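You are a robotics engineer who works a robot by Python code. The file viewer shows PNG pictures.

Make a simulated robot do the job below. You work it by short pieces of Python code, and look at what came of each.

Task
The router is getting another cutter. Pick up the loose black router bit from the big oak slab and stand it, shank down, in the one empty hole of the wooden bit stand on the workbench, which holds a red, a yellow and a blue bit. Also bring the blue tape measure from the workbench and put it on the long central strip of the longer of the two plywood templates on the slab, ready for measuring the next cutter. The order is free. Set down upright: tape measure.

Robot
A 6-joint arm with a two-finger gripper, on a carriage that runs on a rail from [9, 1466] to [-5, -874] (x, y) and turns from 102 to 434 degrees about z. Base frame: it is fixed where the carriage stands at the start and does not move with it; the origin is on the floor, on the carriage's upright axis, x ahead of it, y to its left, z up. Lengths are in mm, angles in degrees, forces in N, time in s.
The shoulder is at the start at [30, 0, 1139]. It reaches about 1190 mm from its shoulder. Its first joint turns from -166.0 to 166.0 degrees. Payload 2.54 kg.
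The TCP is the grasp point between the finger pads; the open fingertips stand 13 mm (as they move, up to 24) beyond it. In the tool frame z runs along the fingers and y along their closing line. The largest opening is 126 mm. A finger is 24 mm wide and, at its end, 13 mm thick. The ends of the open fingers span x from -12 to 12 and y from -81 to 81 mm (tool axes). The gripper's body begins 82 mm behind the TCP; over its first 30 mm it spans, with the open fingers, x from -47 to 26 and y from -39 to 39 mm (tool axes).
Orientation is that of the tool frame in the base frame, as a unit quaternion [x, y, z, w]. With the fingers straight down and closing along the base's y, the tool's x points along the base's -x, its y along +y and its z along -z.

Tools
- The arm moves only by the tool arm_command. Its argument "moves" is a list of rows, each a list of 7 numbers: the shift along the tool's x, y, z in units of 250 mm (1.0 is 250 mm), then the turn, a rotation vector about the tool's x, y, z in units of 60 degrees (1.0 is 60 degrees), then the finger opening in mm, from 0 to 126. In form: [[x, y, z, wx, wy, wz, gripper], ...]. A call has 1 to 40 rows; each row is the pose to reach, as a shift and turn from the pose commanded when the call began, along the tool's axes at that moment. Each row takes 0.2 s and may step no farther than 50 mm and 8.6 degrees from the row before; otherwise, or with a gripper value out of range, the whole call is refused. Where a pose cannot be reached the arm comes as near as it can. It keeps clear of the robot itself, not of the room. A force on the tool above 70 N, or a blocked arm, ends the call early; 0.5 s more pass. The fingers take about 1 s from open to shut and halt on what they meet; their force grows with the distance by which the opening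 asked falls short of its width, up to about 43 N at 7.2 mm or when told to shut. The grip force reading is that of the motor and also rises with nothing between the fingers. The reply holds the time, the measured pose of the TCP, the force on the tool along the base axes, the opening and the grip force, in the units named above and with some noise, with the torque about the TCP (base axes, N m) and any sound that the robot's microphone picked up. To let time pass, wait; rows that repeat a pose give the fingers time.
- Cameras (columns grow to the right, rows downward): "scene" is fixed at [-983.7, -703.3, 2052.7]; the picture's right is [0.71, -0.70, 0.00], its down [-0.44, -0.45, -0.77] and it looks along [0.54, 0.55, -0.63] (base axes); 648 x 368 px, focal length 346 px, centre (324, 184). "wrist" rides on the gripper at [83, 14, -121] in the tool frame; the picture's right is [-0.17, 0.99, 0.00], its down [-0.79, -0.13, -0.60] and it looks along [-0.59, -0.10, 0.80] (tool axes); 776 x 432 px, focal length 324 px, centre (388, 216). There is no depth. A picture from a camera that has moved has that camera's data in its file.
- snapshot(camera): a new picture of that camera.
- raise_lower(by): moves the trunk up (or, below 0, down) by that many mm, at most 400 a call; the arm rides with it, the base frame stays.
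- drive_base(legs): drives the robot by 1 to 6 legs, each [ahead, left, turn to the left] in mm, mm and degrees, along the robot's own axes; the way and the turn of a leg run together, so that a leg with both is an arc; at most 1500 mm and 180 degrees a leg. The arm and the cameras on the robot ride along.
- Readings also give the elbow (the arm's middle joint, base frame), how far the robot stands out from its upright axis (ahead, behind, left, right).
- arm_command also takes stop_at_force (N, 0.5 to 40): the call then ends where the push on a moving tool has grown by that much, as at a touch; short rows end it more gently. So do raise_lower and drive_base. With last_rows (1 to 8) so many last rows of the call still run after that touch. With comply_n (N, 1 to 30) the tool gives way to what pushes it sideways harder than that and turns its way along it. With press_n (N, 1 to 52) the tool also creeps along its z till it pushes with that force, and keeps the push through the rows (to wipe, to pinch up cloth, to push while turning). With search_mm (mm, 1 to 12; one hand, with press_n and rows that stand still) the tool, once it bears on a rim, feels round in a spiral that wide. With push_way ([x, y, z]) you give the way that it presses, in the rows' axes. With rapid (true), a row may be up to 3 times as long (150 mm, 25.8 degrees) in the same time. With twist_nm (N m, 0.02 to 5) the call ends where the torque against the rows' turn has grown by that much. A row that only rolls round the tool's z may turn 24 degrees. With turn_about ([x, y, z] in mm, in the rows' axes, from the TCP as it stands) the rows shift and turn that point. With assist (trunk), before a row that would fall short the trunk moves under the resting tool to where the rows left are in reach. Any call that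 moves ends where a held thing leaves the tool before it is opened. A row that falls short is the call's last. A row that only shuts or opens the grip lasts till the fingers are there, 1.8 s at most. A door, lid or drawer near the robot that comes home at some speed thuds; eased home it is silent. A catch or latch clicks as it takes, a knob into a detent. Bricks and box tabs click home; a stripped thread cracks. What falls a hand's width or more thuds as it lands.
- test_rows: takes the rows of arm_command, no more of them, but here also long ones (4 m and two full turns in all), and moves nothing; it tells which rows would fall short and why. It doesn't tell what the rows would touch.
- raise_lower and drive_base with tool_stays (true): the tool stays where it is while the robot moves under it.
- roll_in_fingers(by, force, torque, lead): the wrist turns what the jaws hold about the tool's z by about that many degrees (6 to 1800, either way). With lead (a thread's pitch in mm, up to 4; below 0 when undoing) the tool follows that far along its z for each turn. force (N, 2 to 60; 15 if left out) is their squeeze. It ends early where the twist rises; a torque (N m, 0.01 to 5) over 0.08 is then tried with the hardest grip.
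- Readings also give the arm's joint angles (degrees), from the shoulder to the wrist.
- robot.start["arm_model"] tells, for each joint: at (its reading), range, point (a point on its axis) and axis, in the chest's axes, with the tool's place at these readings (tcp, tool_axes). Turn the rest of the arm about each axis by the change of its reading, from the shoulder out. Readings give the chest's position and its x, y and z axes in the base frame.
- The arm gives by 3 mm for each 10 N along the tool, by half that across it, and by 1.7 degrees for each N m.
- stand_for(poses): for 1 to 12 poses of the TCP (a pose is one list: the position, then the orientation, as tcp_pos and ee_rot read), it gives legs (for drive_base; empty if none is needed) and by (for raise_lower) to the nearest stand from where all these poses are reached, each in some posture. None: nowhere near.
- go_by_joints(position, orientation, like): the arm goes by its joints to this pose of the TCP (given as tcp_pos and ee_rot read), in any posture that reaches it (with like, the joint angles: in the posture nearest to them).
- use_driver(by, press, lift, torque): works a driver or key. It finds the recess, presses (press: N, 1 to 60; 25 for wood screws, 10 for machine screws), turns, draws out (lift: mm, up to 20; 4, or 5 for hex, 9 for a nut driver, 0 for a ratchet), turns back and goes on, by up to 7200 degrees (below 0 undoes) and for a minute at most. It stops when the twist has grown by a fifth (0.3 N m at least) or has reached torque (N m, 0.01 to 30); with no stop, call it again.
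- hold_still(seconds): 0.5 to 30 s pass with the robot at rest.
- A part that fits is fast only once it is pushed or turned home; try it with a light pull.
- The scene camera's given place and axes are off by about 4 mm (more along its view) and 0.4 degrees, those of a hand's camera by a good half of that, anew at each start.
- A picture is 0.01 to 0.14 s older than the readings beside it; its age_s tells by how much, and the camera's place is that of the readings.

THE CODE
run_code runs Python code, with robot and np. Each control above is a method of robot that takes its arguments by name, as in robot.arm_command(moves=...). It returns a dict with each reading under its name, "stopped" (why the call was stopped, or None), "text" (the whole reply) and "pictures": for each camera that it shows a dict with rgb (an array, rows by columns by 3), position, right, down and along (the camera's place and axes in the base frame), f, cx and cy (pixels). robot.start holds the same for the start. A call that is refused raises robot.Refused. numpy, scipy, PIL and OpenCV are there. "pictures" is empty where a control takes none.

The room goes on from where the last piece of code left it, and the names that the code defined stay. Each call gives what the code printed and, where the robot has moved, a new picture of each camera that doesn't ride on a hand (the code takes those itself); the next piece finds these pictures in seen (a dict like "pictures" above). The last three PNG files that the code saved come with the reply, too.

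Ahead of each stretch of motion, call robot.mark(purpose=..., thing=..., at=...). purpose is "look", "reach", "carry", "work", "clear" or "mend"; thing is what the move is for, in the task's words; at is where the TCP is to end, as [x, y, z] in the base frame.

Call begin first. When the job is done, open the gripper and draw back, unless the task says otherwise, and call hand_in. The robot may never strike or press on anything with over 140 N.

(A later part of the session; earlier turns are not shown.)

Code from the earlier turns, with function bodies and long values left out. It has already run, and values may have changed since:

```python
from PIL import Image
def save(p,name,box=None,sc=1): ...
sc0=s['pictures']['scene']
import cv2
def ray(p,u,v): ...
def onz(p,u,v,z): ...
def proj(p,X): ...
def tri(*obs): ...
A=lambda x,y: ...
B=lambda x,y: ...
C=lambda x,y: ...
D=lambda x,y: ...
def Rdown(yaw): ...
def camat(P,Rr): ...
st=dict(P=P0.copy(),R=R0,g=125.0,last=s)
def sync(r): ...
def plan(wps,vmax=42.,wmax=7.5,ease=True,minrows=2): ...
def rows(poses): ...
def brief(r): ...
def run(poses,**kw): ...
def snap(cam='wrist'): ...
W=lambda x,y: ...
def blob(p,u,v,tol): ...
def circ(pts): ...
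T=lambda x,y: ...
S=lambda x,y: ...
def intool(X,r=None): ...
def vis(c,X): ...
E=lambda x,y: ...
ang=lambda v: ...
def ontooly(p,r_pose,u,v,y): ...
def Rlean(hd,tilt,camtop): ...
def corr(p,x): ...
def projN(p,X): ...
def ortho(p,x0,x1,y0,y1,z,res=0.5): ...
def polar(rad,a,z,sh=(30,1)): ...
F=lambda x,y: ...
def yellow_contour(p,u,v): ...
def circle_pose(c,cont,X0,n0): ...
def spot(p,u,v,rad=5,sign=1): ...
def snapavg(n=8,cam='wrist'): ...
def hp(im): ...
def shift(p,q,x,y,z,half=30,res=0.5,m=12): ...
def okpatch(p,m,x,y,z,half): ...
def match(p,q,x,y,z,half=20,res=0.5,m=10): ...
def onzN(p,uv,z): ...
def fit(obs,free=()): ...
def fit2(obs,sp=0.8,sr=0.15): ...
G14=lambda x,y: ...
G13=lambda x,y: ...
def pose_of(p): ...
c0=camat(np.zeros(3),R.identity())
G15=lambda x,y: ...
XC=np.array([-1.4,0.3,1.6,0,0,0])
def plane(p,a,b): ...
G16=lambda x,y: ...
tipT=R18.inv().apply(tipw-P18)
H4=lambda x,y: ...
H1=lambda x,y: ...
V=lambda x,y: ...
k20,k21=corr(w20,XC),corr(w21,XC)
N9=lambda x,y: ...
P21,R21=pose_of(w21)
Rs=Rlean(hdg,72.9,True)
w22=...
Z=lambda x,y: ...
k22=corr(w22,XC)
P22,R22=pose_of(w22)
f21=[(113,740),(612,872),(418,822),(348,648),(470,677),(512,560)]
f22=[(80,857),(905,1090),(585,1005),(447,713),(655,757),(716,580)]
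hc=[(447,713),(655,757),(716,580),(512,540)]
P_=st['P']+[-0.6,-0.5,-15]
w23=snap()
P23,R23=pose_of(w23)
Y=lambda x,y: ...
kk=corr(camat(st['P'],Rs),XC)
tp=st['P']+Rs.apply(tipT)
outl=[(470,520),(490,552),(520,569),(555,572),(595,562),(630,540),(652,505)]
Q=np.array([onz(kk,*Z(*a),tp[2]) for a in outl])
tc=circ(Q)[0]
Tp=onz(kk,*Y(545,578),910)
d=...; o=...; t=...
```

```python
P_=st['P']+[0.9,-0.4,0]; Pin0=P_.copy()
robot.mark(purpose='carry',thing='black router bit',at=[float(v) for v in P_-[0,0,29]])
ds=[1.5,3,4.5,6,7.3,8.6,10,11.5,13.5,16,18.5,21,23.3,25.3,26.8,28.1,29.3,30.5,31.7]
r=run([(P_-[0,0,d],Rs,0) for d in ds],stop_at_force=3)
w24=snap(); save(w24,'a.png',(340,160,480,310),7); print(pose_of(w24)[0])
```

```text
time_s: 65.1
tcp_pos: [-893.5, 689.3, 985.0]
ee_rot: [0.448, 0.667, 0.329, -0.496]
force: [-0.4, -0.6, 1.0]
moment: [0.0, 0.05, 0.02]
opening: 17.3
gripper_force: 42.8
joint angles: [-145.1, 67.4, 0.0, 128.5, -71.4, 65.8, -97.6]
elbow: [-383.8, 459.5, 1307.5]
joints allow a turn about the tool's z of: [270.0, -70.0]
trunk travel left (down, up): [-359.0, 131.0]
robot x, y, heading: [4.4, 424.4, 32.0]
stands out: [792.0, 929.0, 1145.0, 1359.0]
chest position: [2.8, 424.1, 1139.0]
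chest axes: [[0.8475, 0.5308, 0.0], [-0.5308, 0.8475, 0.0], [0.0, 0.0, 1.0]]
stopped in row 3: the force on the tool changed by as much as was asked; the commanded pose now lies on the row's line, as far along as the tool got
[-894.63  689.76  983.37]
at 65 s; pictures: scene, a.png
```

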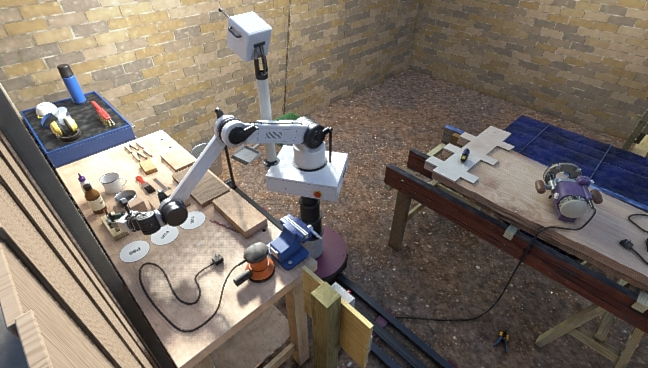

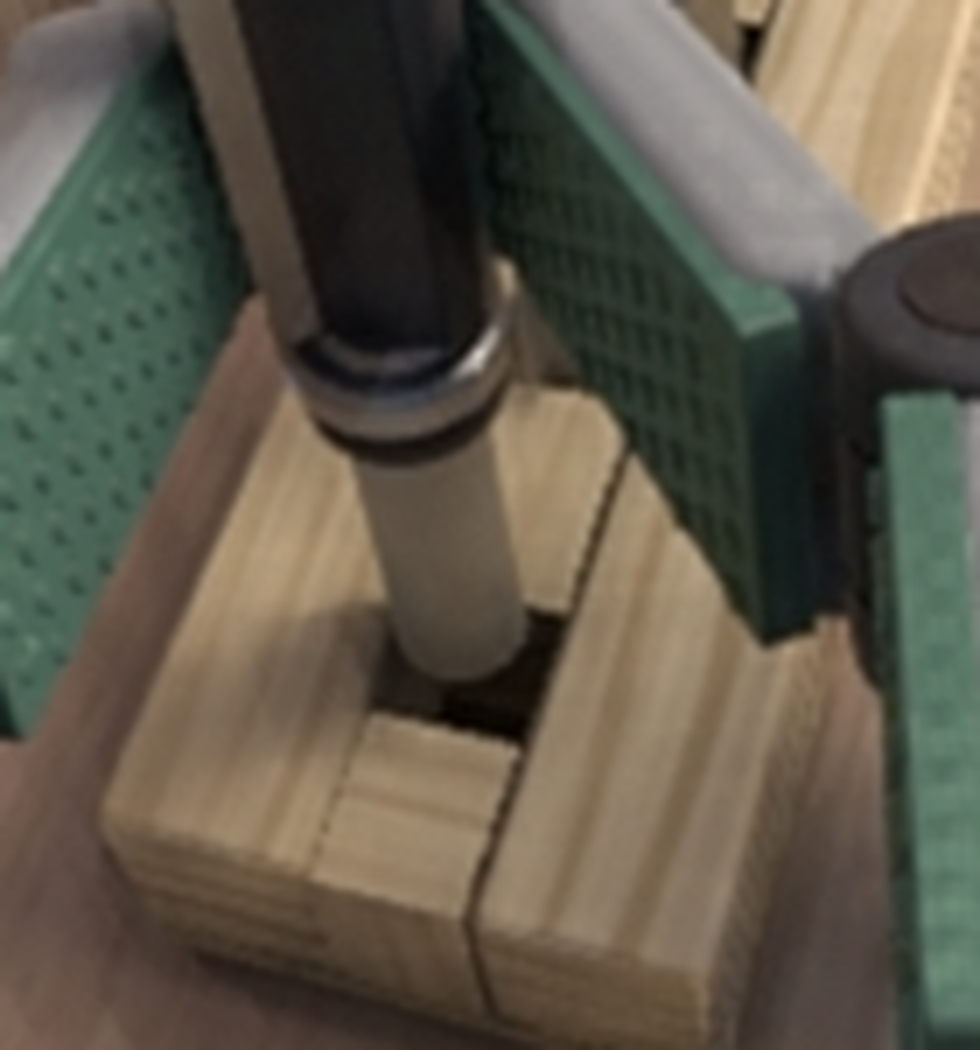

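```python
save(w24,'a.png',(380,225,440,285),18)
U=lambda x,y:(380+x/18,225+y/18)
big=np.asarray(w24['rgb']).astype(float)
im=Image.fromarray(np.clip((big/255)**0.6*255,0,255).astype(np.uint8)).crop((380,225,440,285)).resize((1080,1080),Image.BICUBIC); im.save('a.png')
print(np.abs(np.asarray(w24['rgb']).astype(float)-w23['rgb'])[230:300,360:440].mean(), cv2.phaseCorrelate(hp(w23['rgb'])[260:310,360:440].astype(np.float64),hp(w24['rgb'])[260:310,360:440].astype(np.float64)))
```

```text
4.627202380952381 ((-0.820832000877779, -0.16579582847315066), 0.9152451170624585)
at 65 s; pictures: a.png
```

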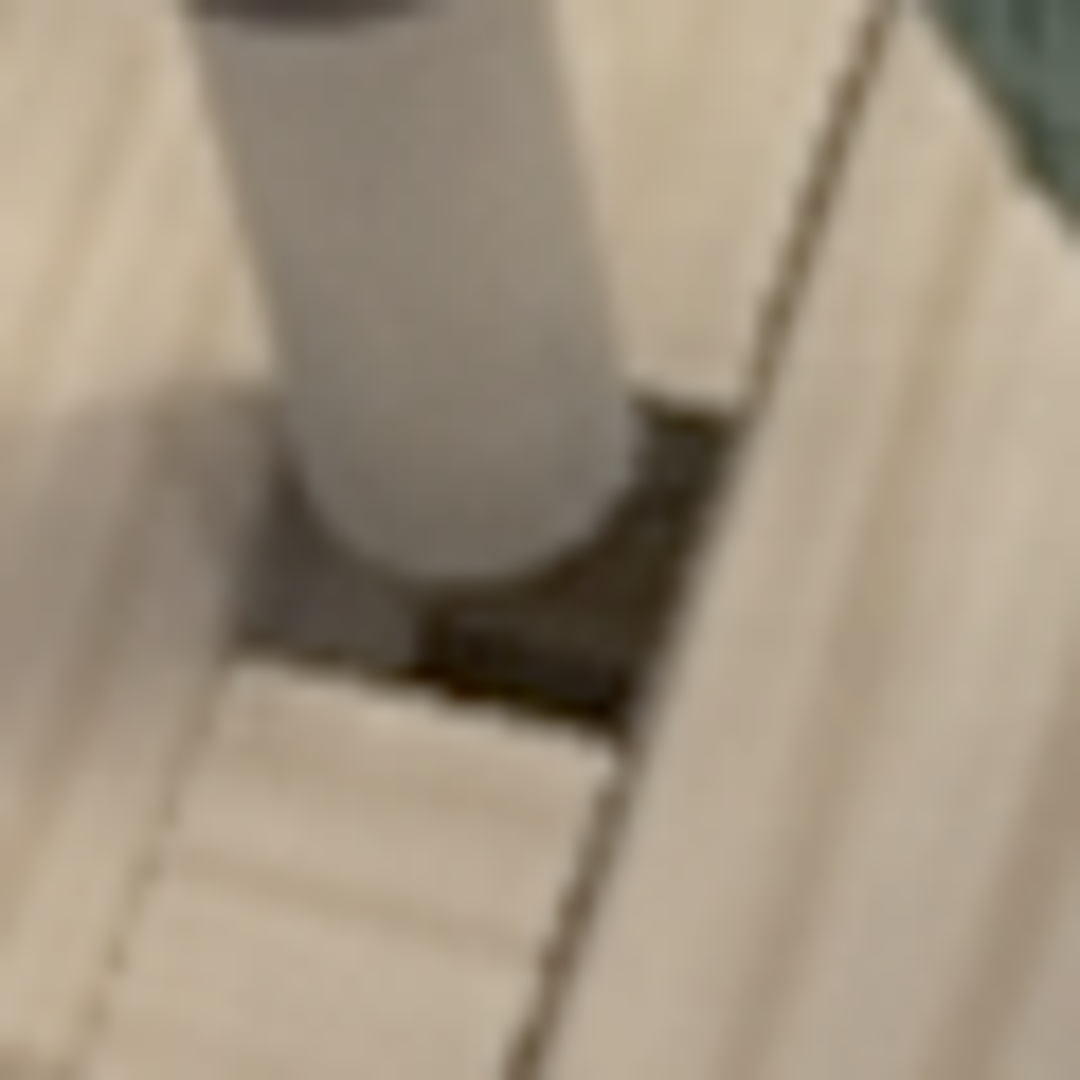

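```python
def offset(outl,a,b,c,Ufun,gap=0):
    kk=corr(camat([0,0,0],Rs),XC); z=Rs.apply(tipT)[2]-2
    tc,dia=circ(np.array([onz(kk,*Ufun(*q),z) for q in outl]))
    a,b,c=[onz(kk,*Ufun(*q),z-gap) for q in (a,b,c)]
    print('dia',dia,'sides',np.linalg.norm(a-b),np.linalg.norm(b-c),'near gap',tc[1]-dia/2-(a[1]+b[1])/2,'right gap',(b[0]+c[0])/2-tc[0]-dia/2)
    return ((a+c)/2)[:2]-tc
off=offset([(300,470),(330,525),(385,570),(455,587),(520,575),(585,535),(630,475),(637,425)],(228,655),(628,750),(752,418),U); print(off)
P_=st['P'].copy(); dxy=np.array([off[0],off[1],0])
r=run([(P_+[0,0,1.5]+0.2*dxy,st['R'],0),(P_+[0,0,1.8]+0.8*dxy,st['R'],0),(P_+[0,0,1.5]+dxy,st['R'],0)])
w25=snap()
def showtip(p,name='a.png'):
    big=np.asarray(p['rgb']).astype(float)
    Image.fromarray(np.clip((big/255)**0.6*255,0,255).astype(np.uint8)).crop((380,225,440,285)).resize((1080,1080),Image.BICUBIC).save(name)
showtip(w25)
```

```text
dia 12.421475654432584 sides 14.993439142337357 13.941965219122615 near gap 4.5527586990848015 right gap 3.4110914515985193
[ 2.13 -3.8 ]
{'stopped': None, 'time_s': 66.0, 'tcp_pos': [-890.0, 685.8, 986.5], 'ee_rot': [0.448, 0.668, 0.328, -0.495], 'force': [0.4, -1.3, 0.1], 'moment': [-0.02, -0.01, 0.03], 'opening': 17.3, 'gripper_force': 42.6, 'joint angles': [-145.3, 66.9, 0.0, 128.8, -71.3, 66.0, -97.5], 'robot x, y, heading': [4.4, 424.4, 32.0]}
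at 66 s; pictures: scene, a.png
```

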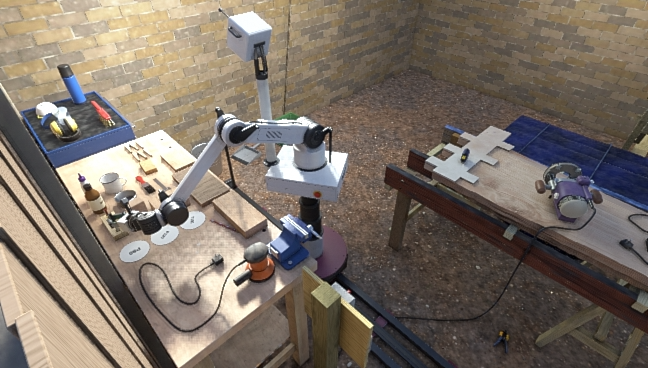

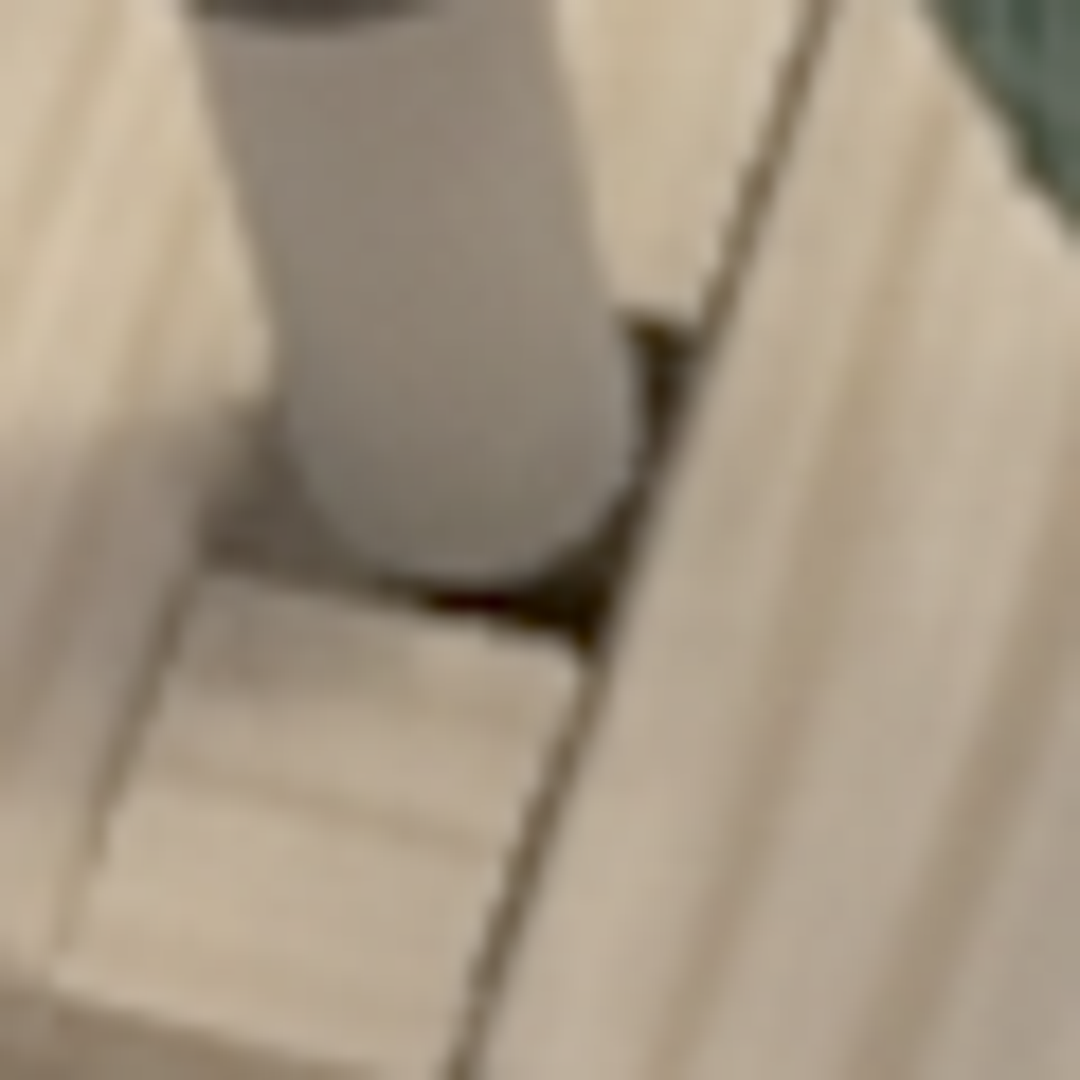

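```python
print(offset([(300,470),(330,525),(385,570),(455,587),(520,575),(585,535),(630,475),(637,425)],(190,562),(590,658),(708,330),U,gap=1))
P_=st['P'].copy(); R_=st['R']; Pin0=P_.copy()
ds=[1.3,2.6,4,5.5,7.5,10,12.5,15,17.3,19.2,20.8,22.2,23.5,24.8,26,27.2]
r=run([(P_-[0,0,d],R_,0) for d in ds],stop_at_force=4)
w26=snap(); save(w26,'a.png',(320,120,500,310),6); print(pose_of(w26)[0],Pin0)
```

```text
dia 12.421475654432584 sides 15.319004287939048 14.065092040035044 near gap 0.9088739950842815 right gap 0.6904790802359955
[-0.76 -0.09]
time_s: 67.3
tcp_pos: [-890.0, 684.0, 983.9]
ee_rot: [0.448, 0.668, 0.329, -0.496]
force: [-1.1, 0.4, 1.1]
moment: [0.03, 0.02, 0.01]
opening: 17.3
gripper_force: 43.0
joint angles: [-145.3, 67.1, 0.0, 129.0, -71.4, 66.1, -97.5]
elbow: [-383.3, 460.0, 1313.8]
joints allow a turn about the tool's z of: [270.0, -70.0]
trunk travel left (down, up): [-359.0, 131.0]
robot x, y, heading: [4.4, 424.4, 32.0]
stands out: [793.0, 929.0, 1145.0, 1359.0]
chest position: [2.7, 424.1, 1139.0]
chest axes: [[0.8475, 0.5309, 0.0], [-0.5309, 0.8475, 0.0], [0.0, 0.0, 1.0]]
stopped in row 4: the force on the tool changed by as much as was asked; the commanded pose now lies on the row's line, as far along as the tool got
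[-892.25  684.79  984.18] [-891.37  685.5   986.5 ]
at 67 s; pictures: scene, a.png
```

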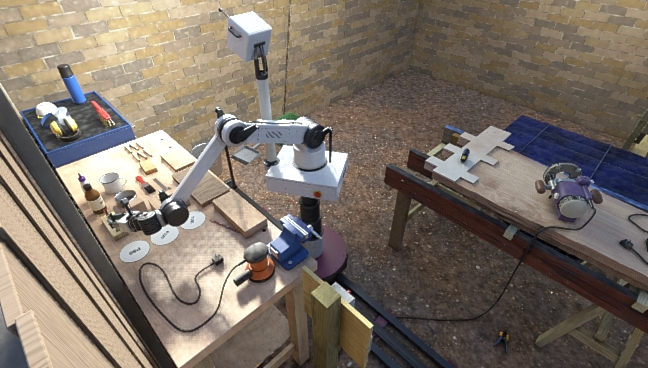

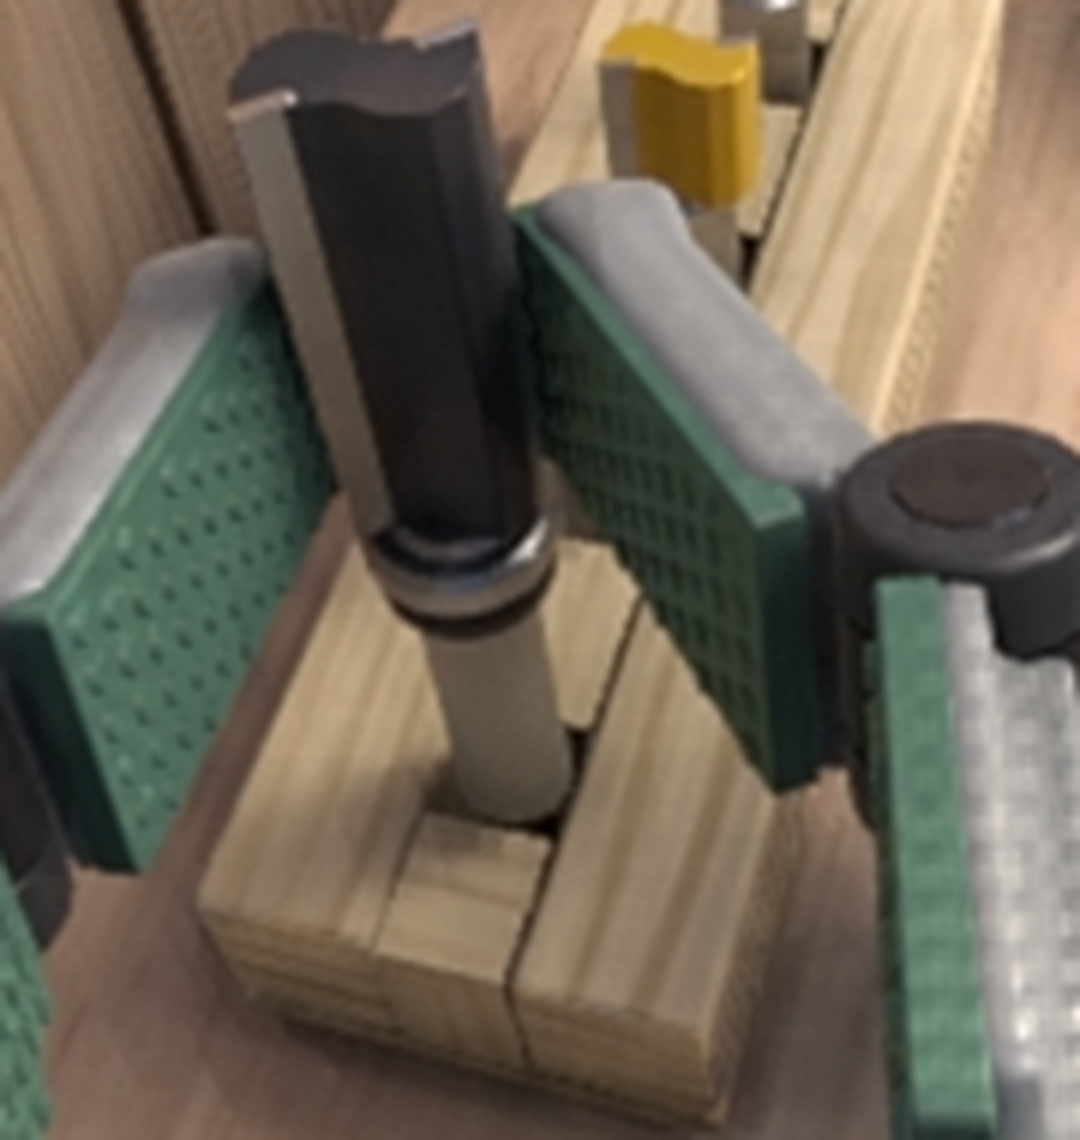

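```python
w26=snapavg(6); showtip(w26)
kk=corr(camat([0,0,0],Rs),XC); kk['rgb']=np.clip((np.asarray(w26['rgb'])/255)**0.6*255,0,255)
tp=Rs.apply(tipT)
o_=ortho(kk,tp[0]-20,tp[0]+20,tp[1]-20,tp[1]+20,tp[2]-2,0.04)
for i in range(0,1000,25): 
    o_[i,:12]=(255,0,0); o_[:12,i]=(255,0,0)
Image.fromarray(o_).save('b.png')
```

```text
at 67 s; pictures: a.png, b.png
```

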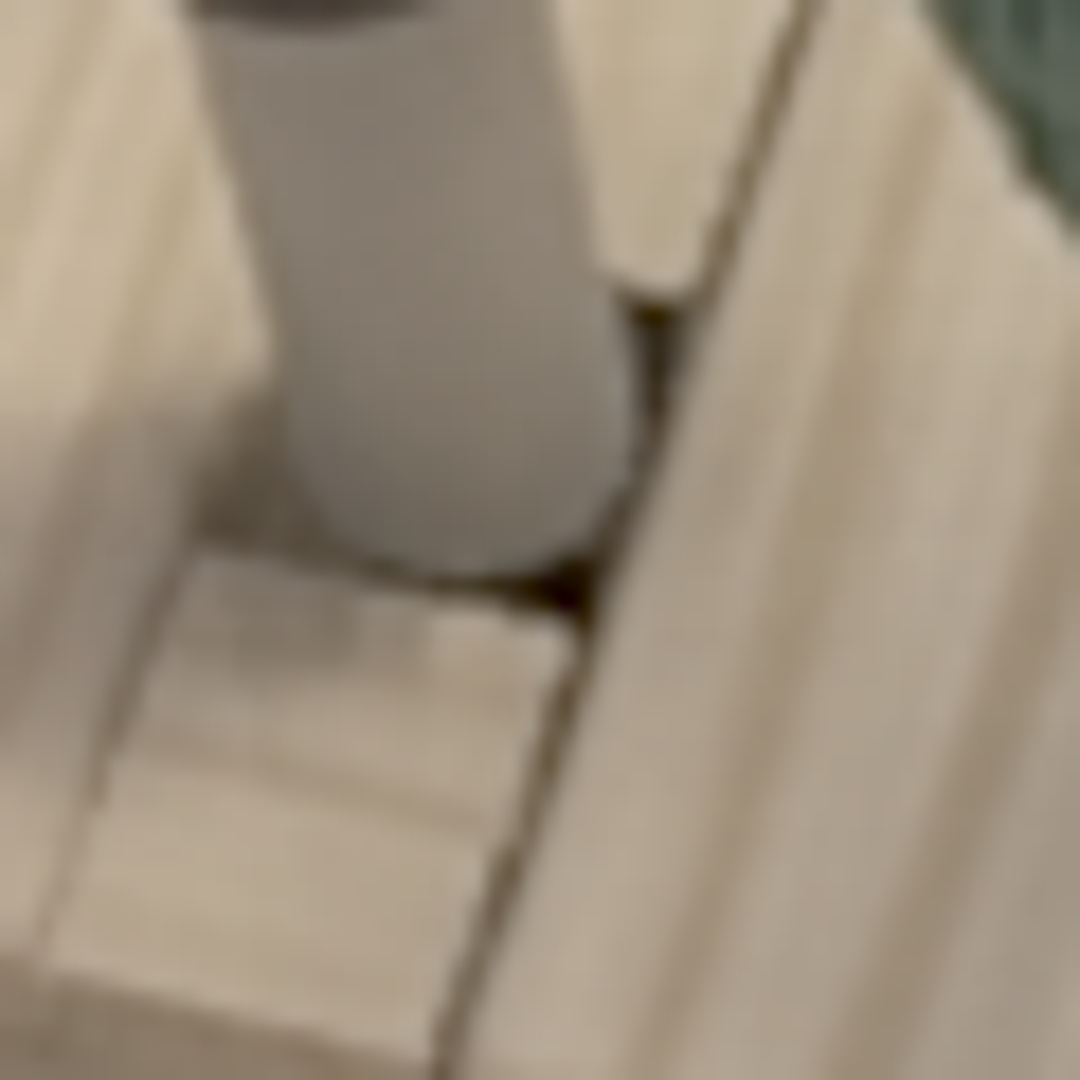

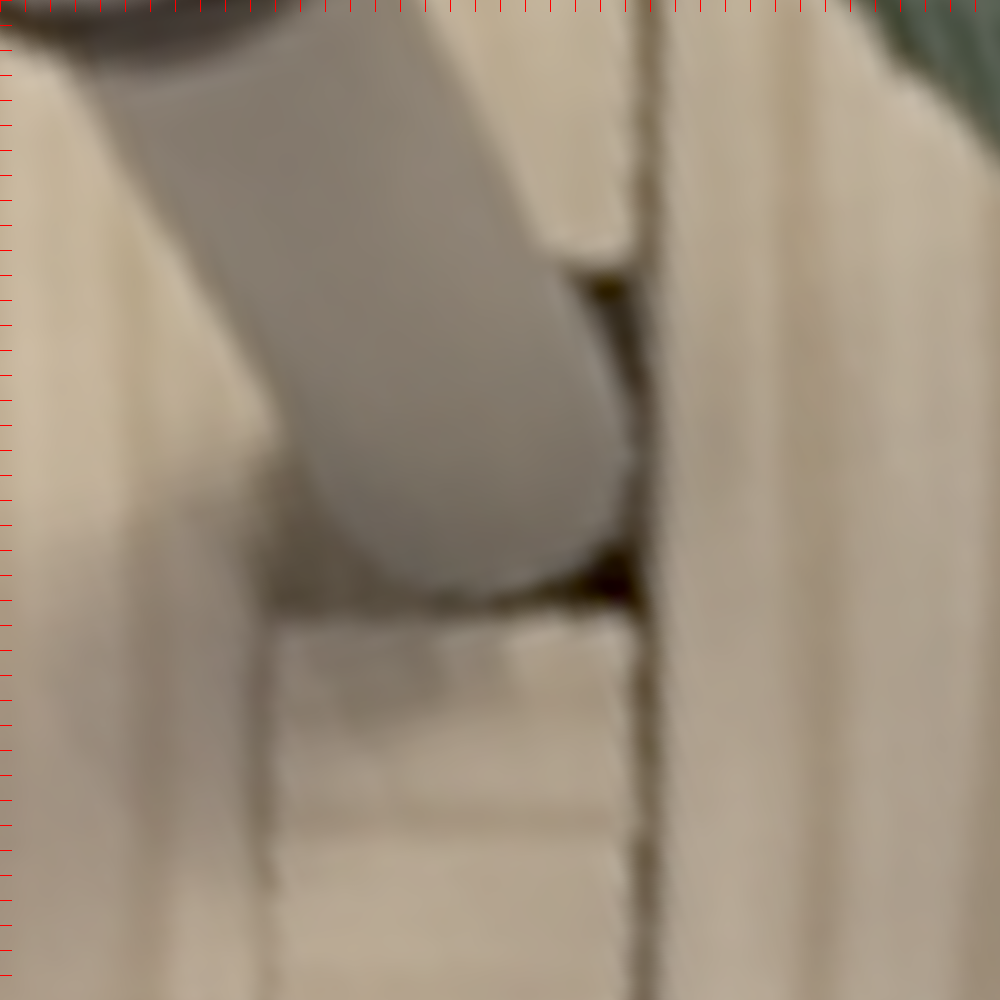

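```python
P_=st['P'].copy()+[-0.95,0.1,0]; R_=st['R']; Pin0=P_.copy()
r=run([(P_+[0.4,0,0.8],R_,0),(P_+[0,0,0.8],R_,0)])
w27=snap()
def orthotip(p,name):
    kk=corr(camat([0,0,0],Rs),XC); kk['rgb']=np.clip((np.asarray(p['rgb'])/255)**0.6*255,0,255)
    tp=Rs.apply(tipT); Image.fromarray(ortho(kk,tp[0]-20,tp[0]+20,tp[1]-20,tp[1]+20,tp[2]-2,0.04)).save(name)
orthotip(w27,'a.png')
ds=[0.5,1.7,3,4.5,6.5,9,11.5,14,16.3,18.2,19.8,21.2,22.5,23.8,25,26.2]
r=run([(P_-[0,0,d],R_,0) for d in ds],stop_at_force=4)
w28=snap(); save(w28,'b.png',(320,120,500,310),6); orthotip(w28,'c.png'); print(pose_of(w28)[0],Pin0)
```

```text
{'stopped': None, 'time_s': 67.8, 'tcp_pos': [-890.7, 684.5, 984.8], 'ee_rot': [0.449, 0.667, 0.33, -0.494], 'force': [-0.9, -0.3, -0.8], 'moment': [-0.01, -0.01, -0.03], 'opening': 17.3, 'gripper_force': 42.7, 'joint angles': [-145.4, 67.1, 0.0, 128.8, -71.3, 66.1, -97.5], 'robot x, y, heading': [4.4, 424.4, 32.0]}
time_s: 69.0
tcp_pos: [-891.2, 683.8, 985.5]
ee_rot: [0.448, 0.668, 0.329, -0.496]
force: [-0.5, 0.0, 0.7]
moment: [-0.03, 0.06, 0.03]
opening: 17.3
gripper_force: 42.4
joint angles: [-145.4, 67.2, 0.0, 128.9, -71.4, 66.1, -97.5]
elbow: [-385.7, 458.1, 1312.2]
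joints allow a turn about the tool's z of: [270.0, -70.0]
trunk travel left (down, up): [-359.0, 131.0]
robot x, y, heading: [4.4, 424.4, 32.0]
stands out: [793.0, 929.0, 1145.0, 1359.0]
chest position: [2.8, 424.1, 1139.0]
chest axes: [[0.8475, 0.5309, 0.0], [-0.5309, 0.8475, 0.0], [0.0, 0.0, 1.0]]
stopped in row 4: the force on the tool changed by as much as was asked; the commanded pose now lies on the row's line, as far along as the tool got
[-891.98  684.27  983.69] [-890.95  684.1   983.9 ]
at 69 s; pictures: scene, a.png, b.png, c.png
```

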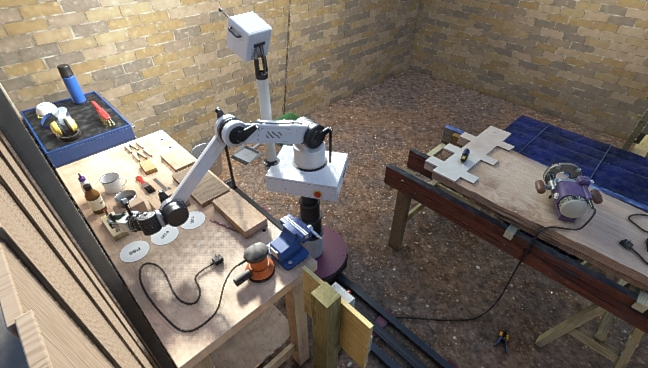

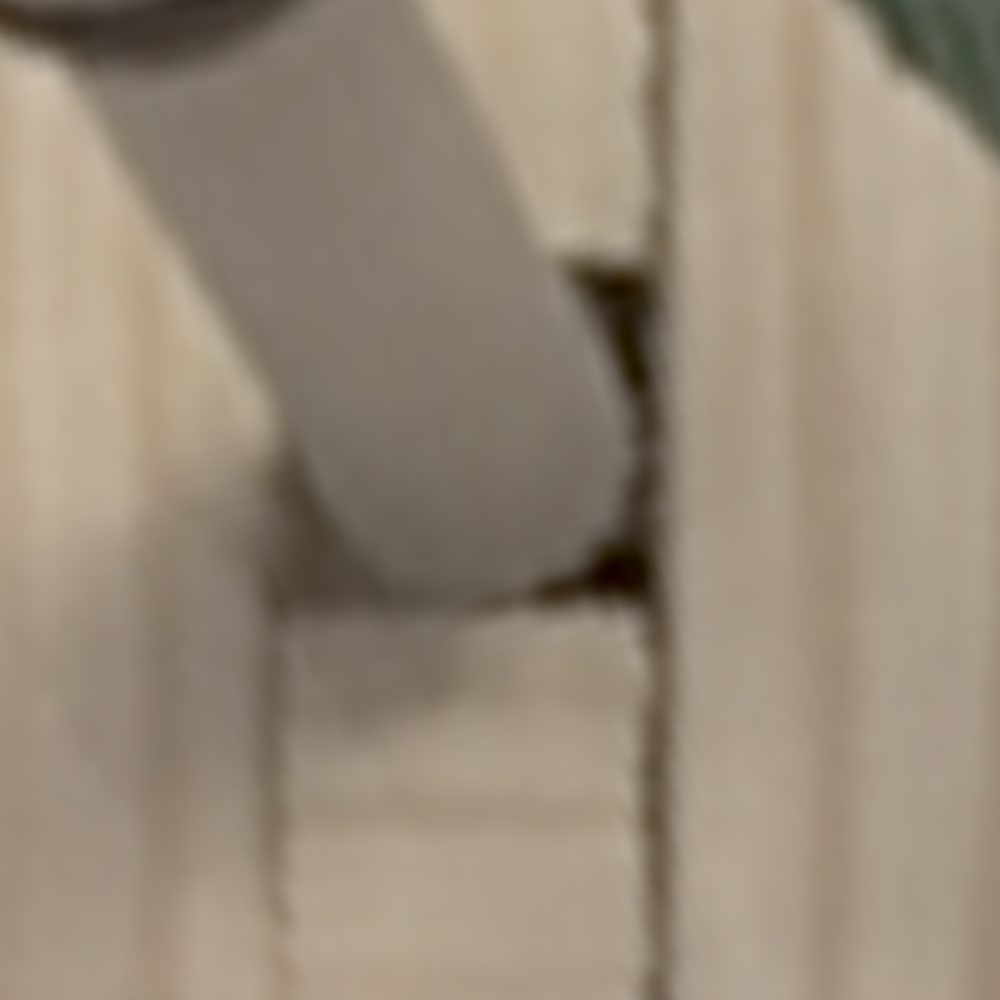

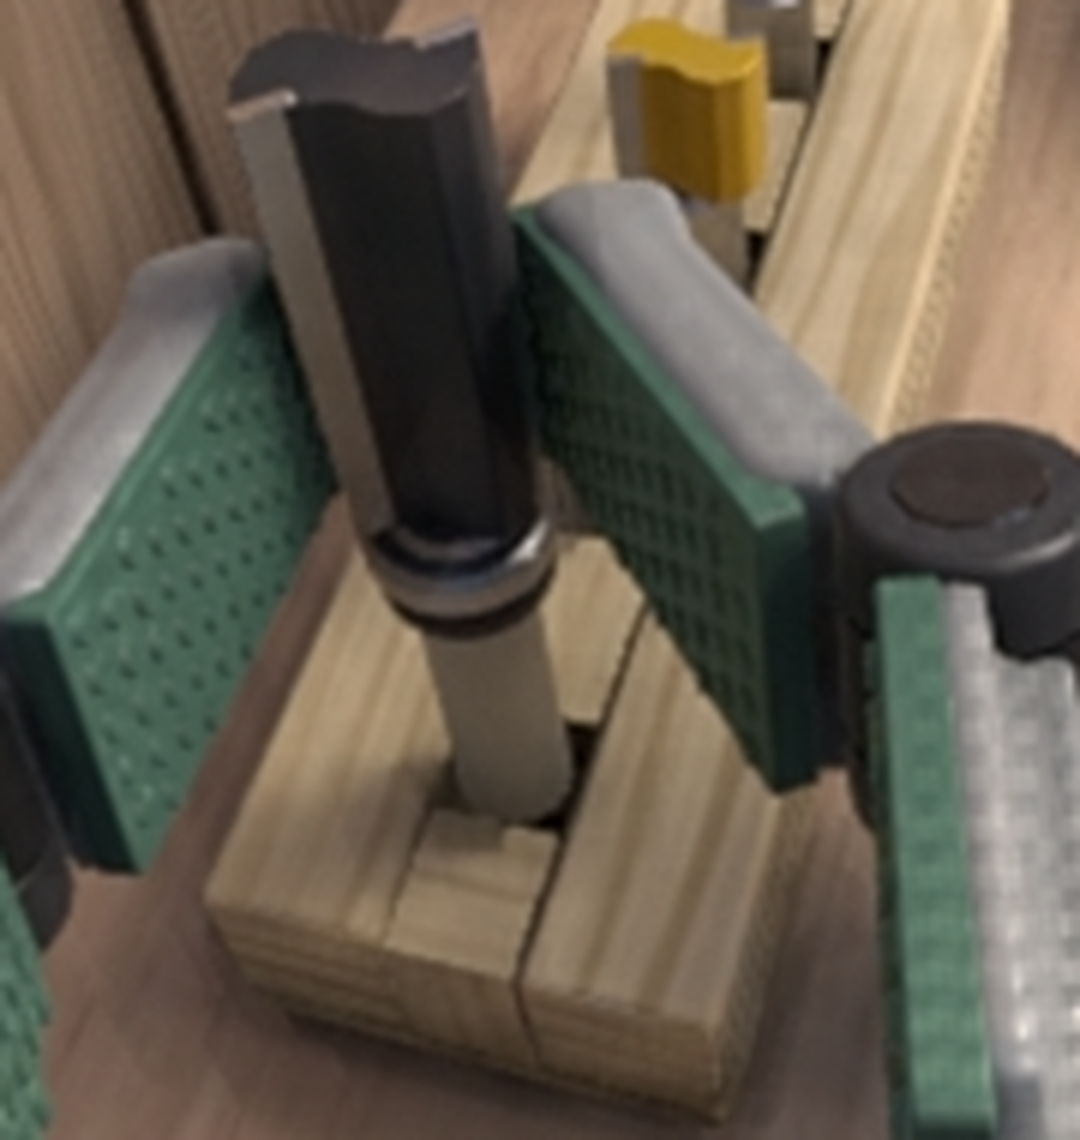

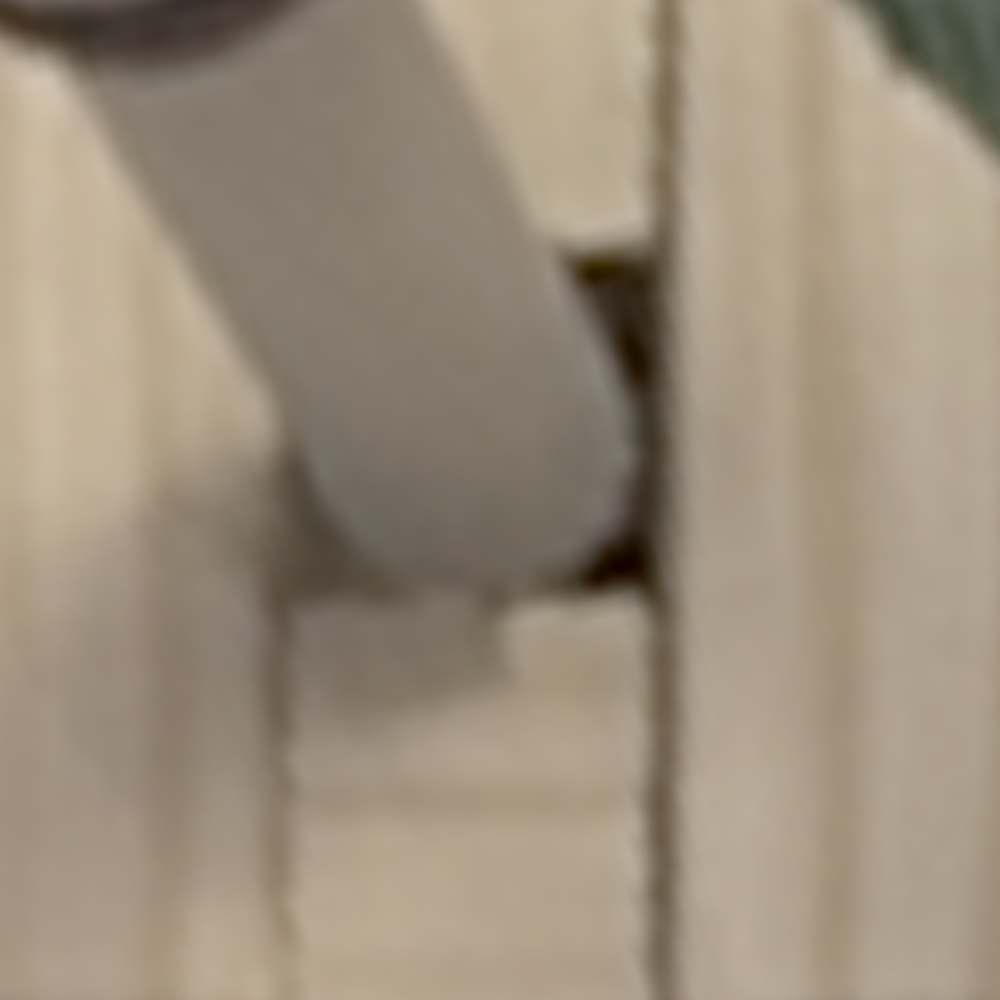

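```python
P_=st['P'].copy(); R_=st['R']; Pin0=P_.copy()
ps=[(P_+[0,0.7,0.1],R_,0),(P_+[0,1.3,-0.1],R_,0),(P_+[0,1.4,-0.6],R_,0)]
ps+=[(P_+[0,1.3,-d],R_,0) for d in [1.4,2.5,4,6,8.5,11,13.5,16,18,19.6,21,22.3,23.6,24.8,26]]
r=run(ps,stop_at_force=5)
w29=snap(); save(w29,'b.png',(320,120,500,310),6); orthotip(w29,'c.png'); print(pose_of(w29)[0],Pin0)
```

```text
time_s: 73.5
tcp_pos: [-890.7, 686.9, 961.1]
ee_rot: [0.447, 0.668, 0.329, -0.496]
force: [-0.8, -0.7, 1.1]
moment: [0.0, 0.0, 0.0]
opening: 17.3
gripper_force: 42.4
joint angles: [-145.3, 69.3, 0.0, 130.3, -71.4, 66.0, -97.5]
elbow: [-393.0, 460.2, 1296.5]
joints allow a turn about the tool's z of: [270.0, -70.0]
trunk travel left (down, up): [-359.0, 131.0]
robot x, y, heading: [4.4, 424.4, 32.0]
stands out: [793.0, 929.0, 1145.0, 1359.0]
chest position: [2.7, 424.1, 1139.0]
chest axes: [[0.8475, 0.5309, 0.0], [-0.5309, 0.8475, 0.0], [0.0, 0.0, 1.0]]
stopped in row 18: the force on the tool changed by as much as was asked; the commanded pose now lies on the row's line, as far along as the tool got
[-891.47  686.17  960.43] [-891.2  683.8  985.5]
at 74 s; pictures: scene, b.png, c.png
```

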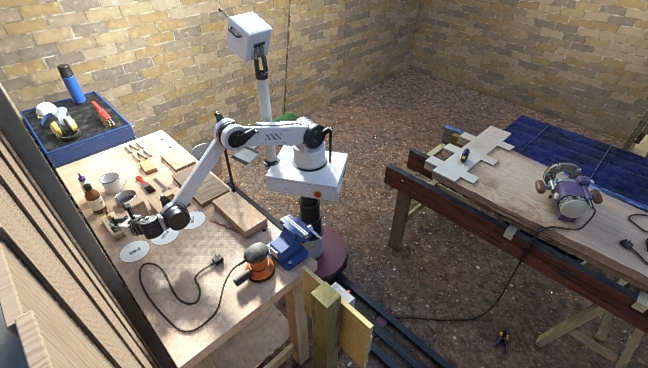

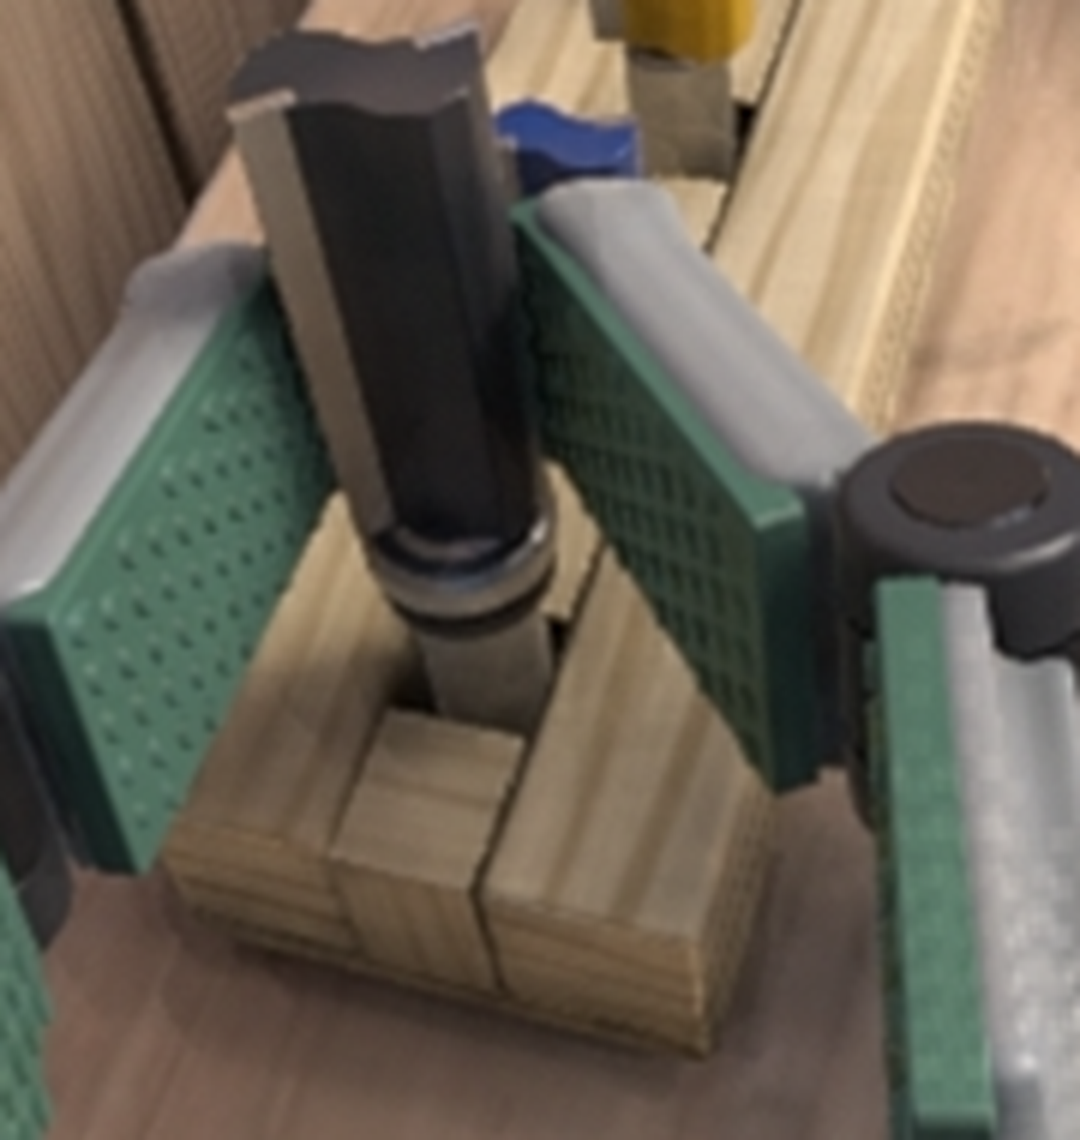

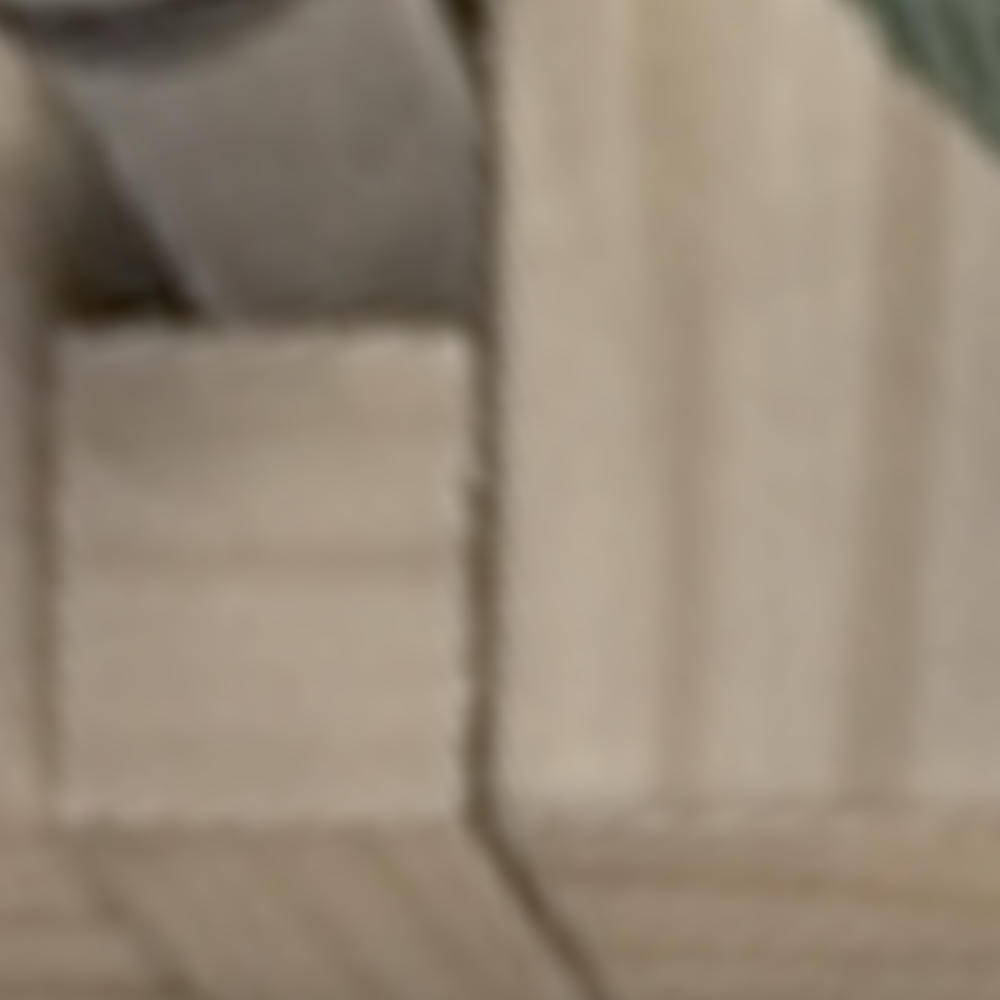

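```python
P_=st['P'].copy(); R_=st['R']; zb=R_.apply([0,0,1])
Pend=P_-115*zb+[0,0,55]
robot.mark(purpose='clear',thing='black router bit',at=[float(v) for v in Pend])
st['g']=42.
pl=plan([(P_-45*zb+[0,0,3],R_,42),(Pend,R_,70)],vmax=24)
t=robot.test_rows(moves=rows(pl))['text']; print(t)
if t.startswith('every'):
    r=run([(P_,R_,42.)]+pl)
    w30=snap(); save(w30,'a.png',None,2)
    sc3=snap('scene')
    a=Image.fromarray(np.asarray(sc3['rgb']).astype(np.uint8))
    L=a.crop((70,160,250,280)).resize((900,600),Image.LANCZOS); Rr_=a.crop((415,110,595,230)).resize((900,600),Image.LANCZOS)
    b=Image.fromarray(np.asarray(sc0['rgb']).astype(np.uint8))
    L0=b.crop((70,160,250,280)).resize((900,600),Image.LANCZOS); R0_=b.crop((415,110,595,230)).resize((900,600),Image.LANCZOS)
    Image.fromarray(np.vstack([np.hstack([L0,R0_]),np.hstack([L,Rr_])])).save('b.png')
```

```text
every row is in reach
{'stopped': None, 'time_s': 76.0, 'tcp_pos': [-850.4, 585.1, 1050.2], 'ee_rot': [0.451, 0.666, 0.33, -0.494], 'force': [0.9, 0.0, -0.6], 'moment': [0.02, -0.02, -0.01], 'opening': 68.8, 'gripper_force': 0.8, 'joint angles': [-152.4, 57.2, 0.0, 129.5, -72.1, 73.0, -95.0], 'robot x, y, heading': [4.4, 424.4, 32.0]}
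at 76 s; pictures: scene, a.png, b.png
```

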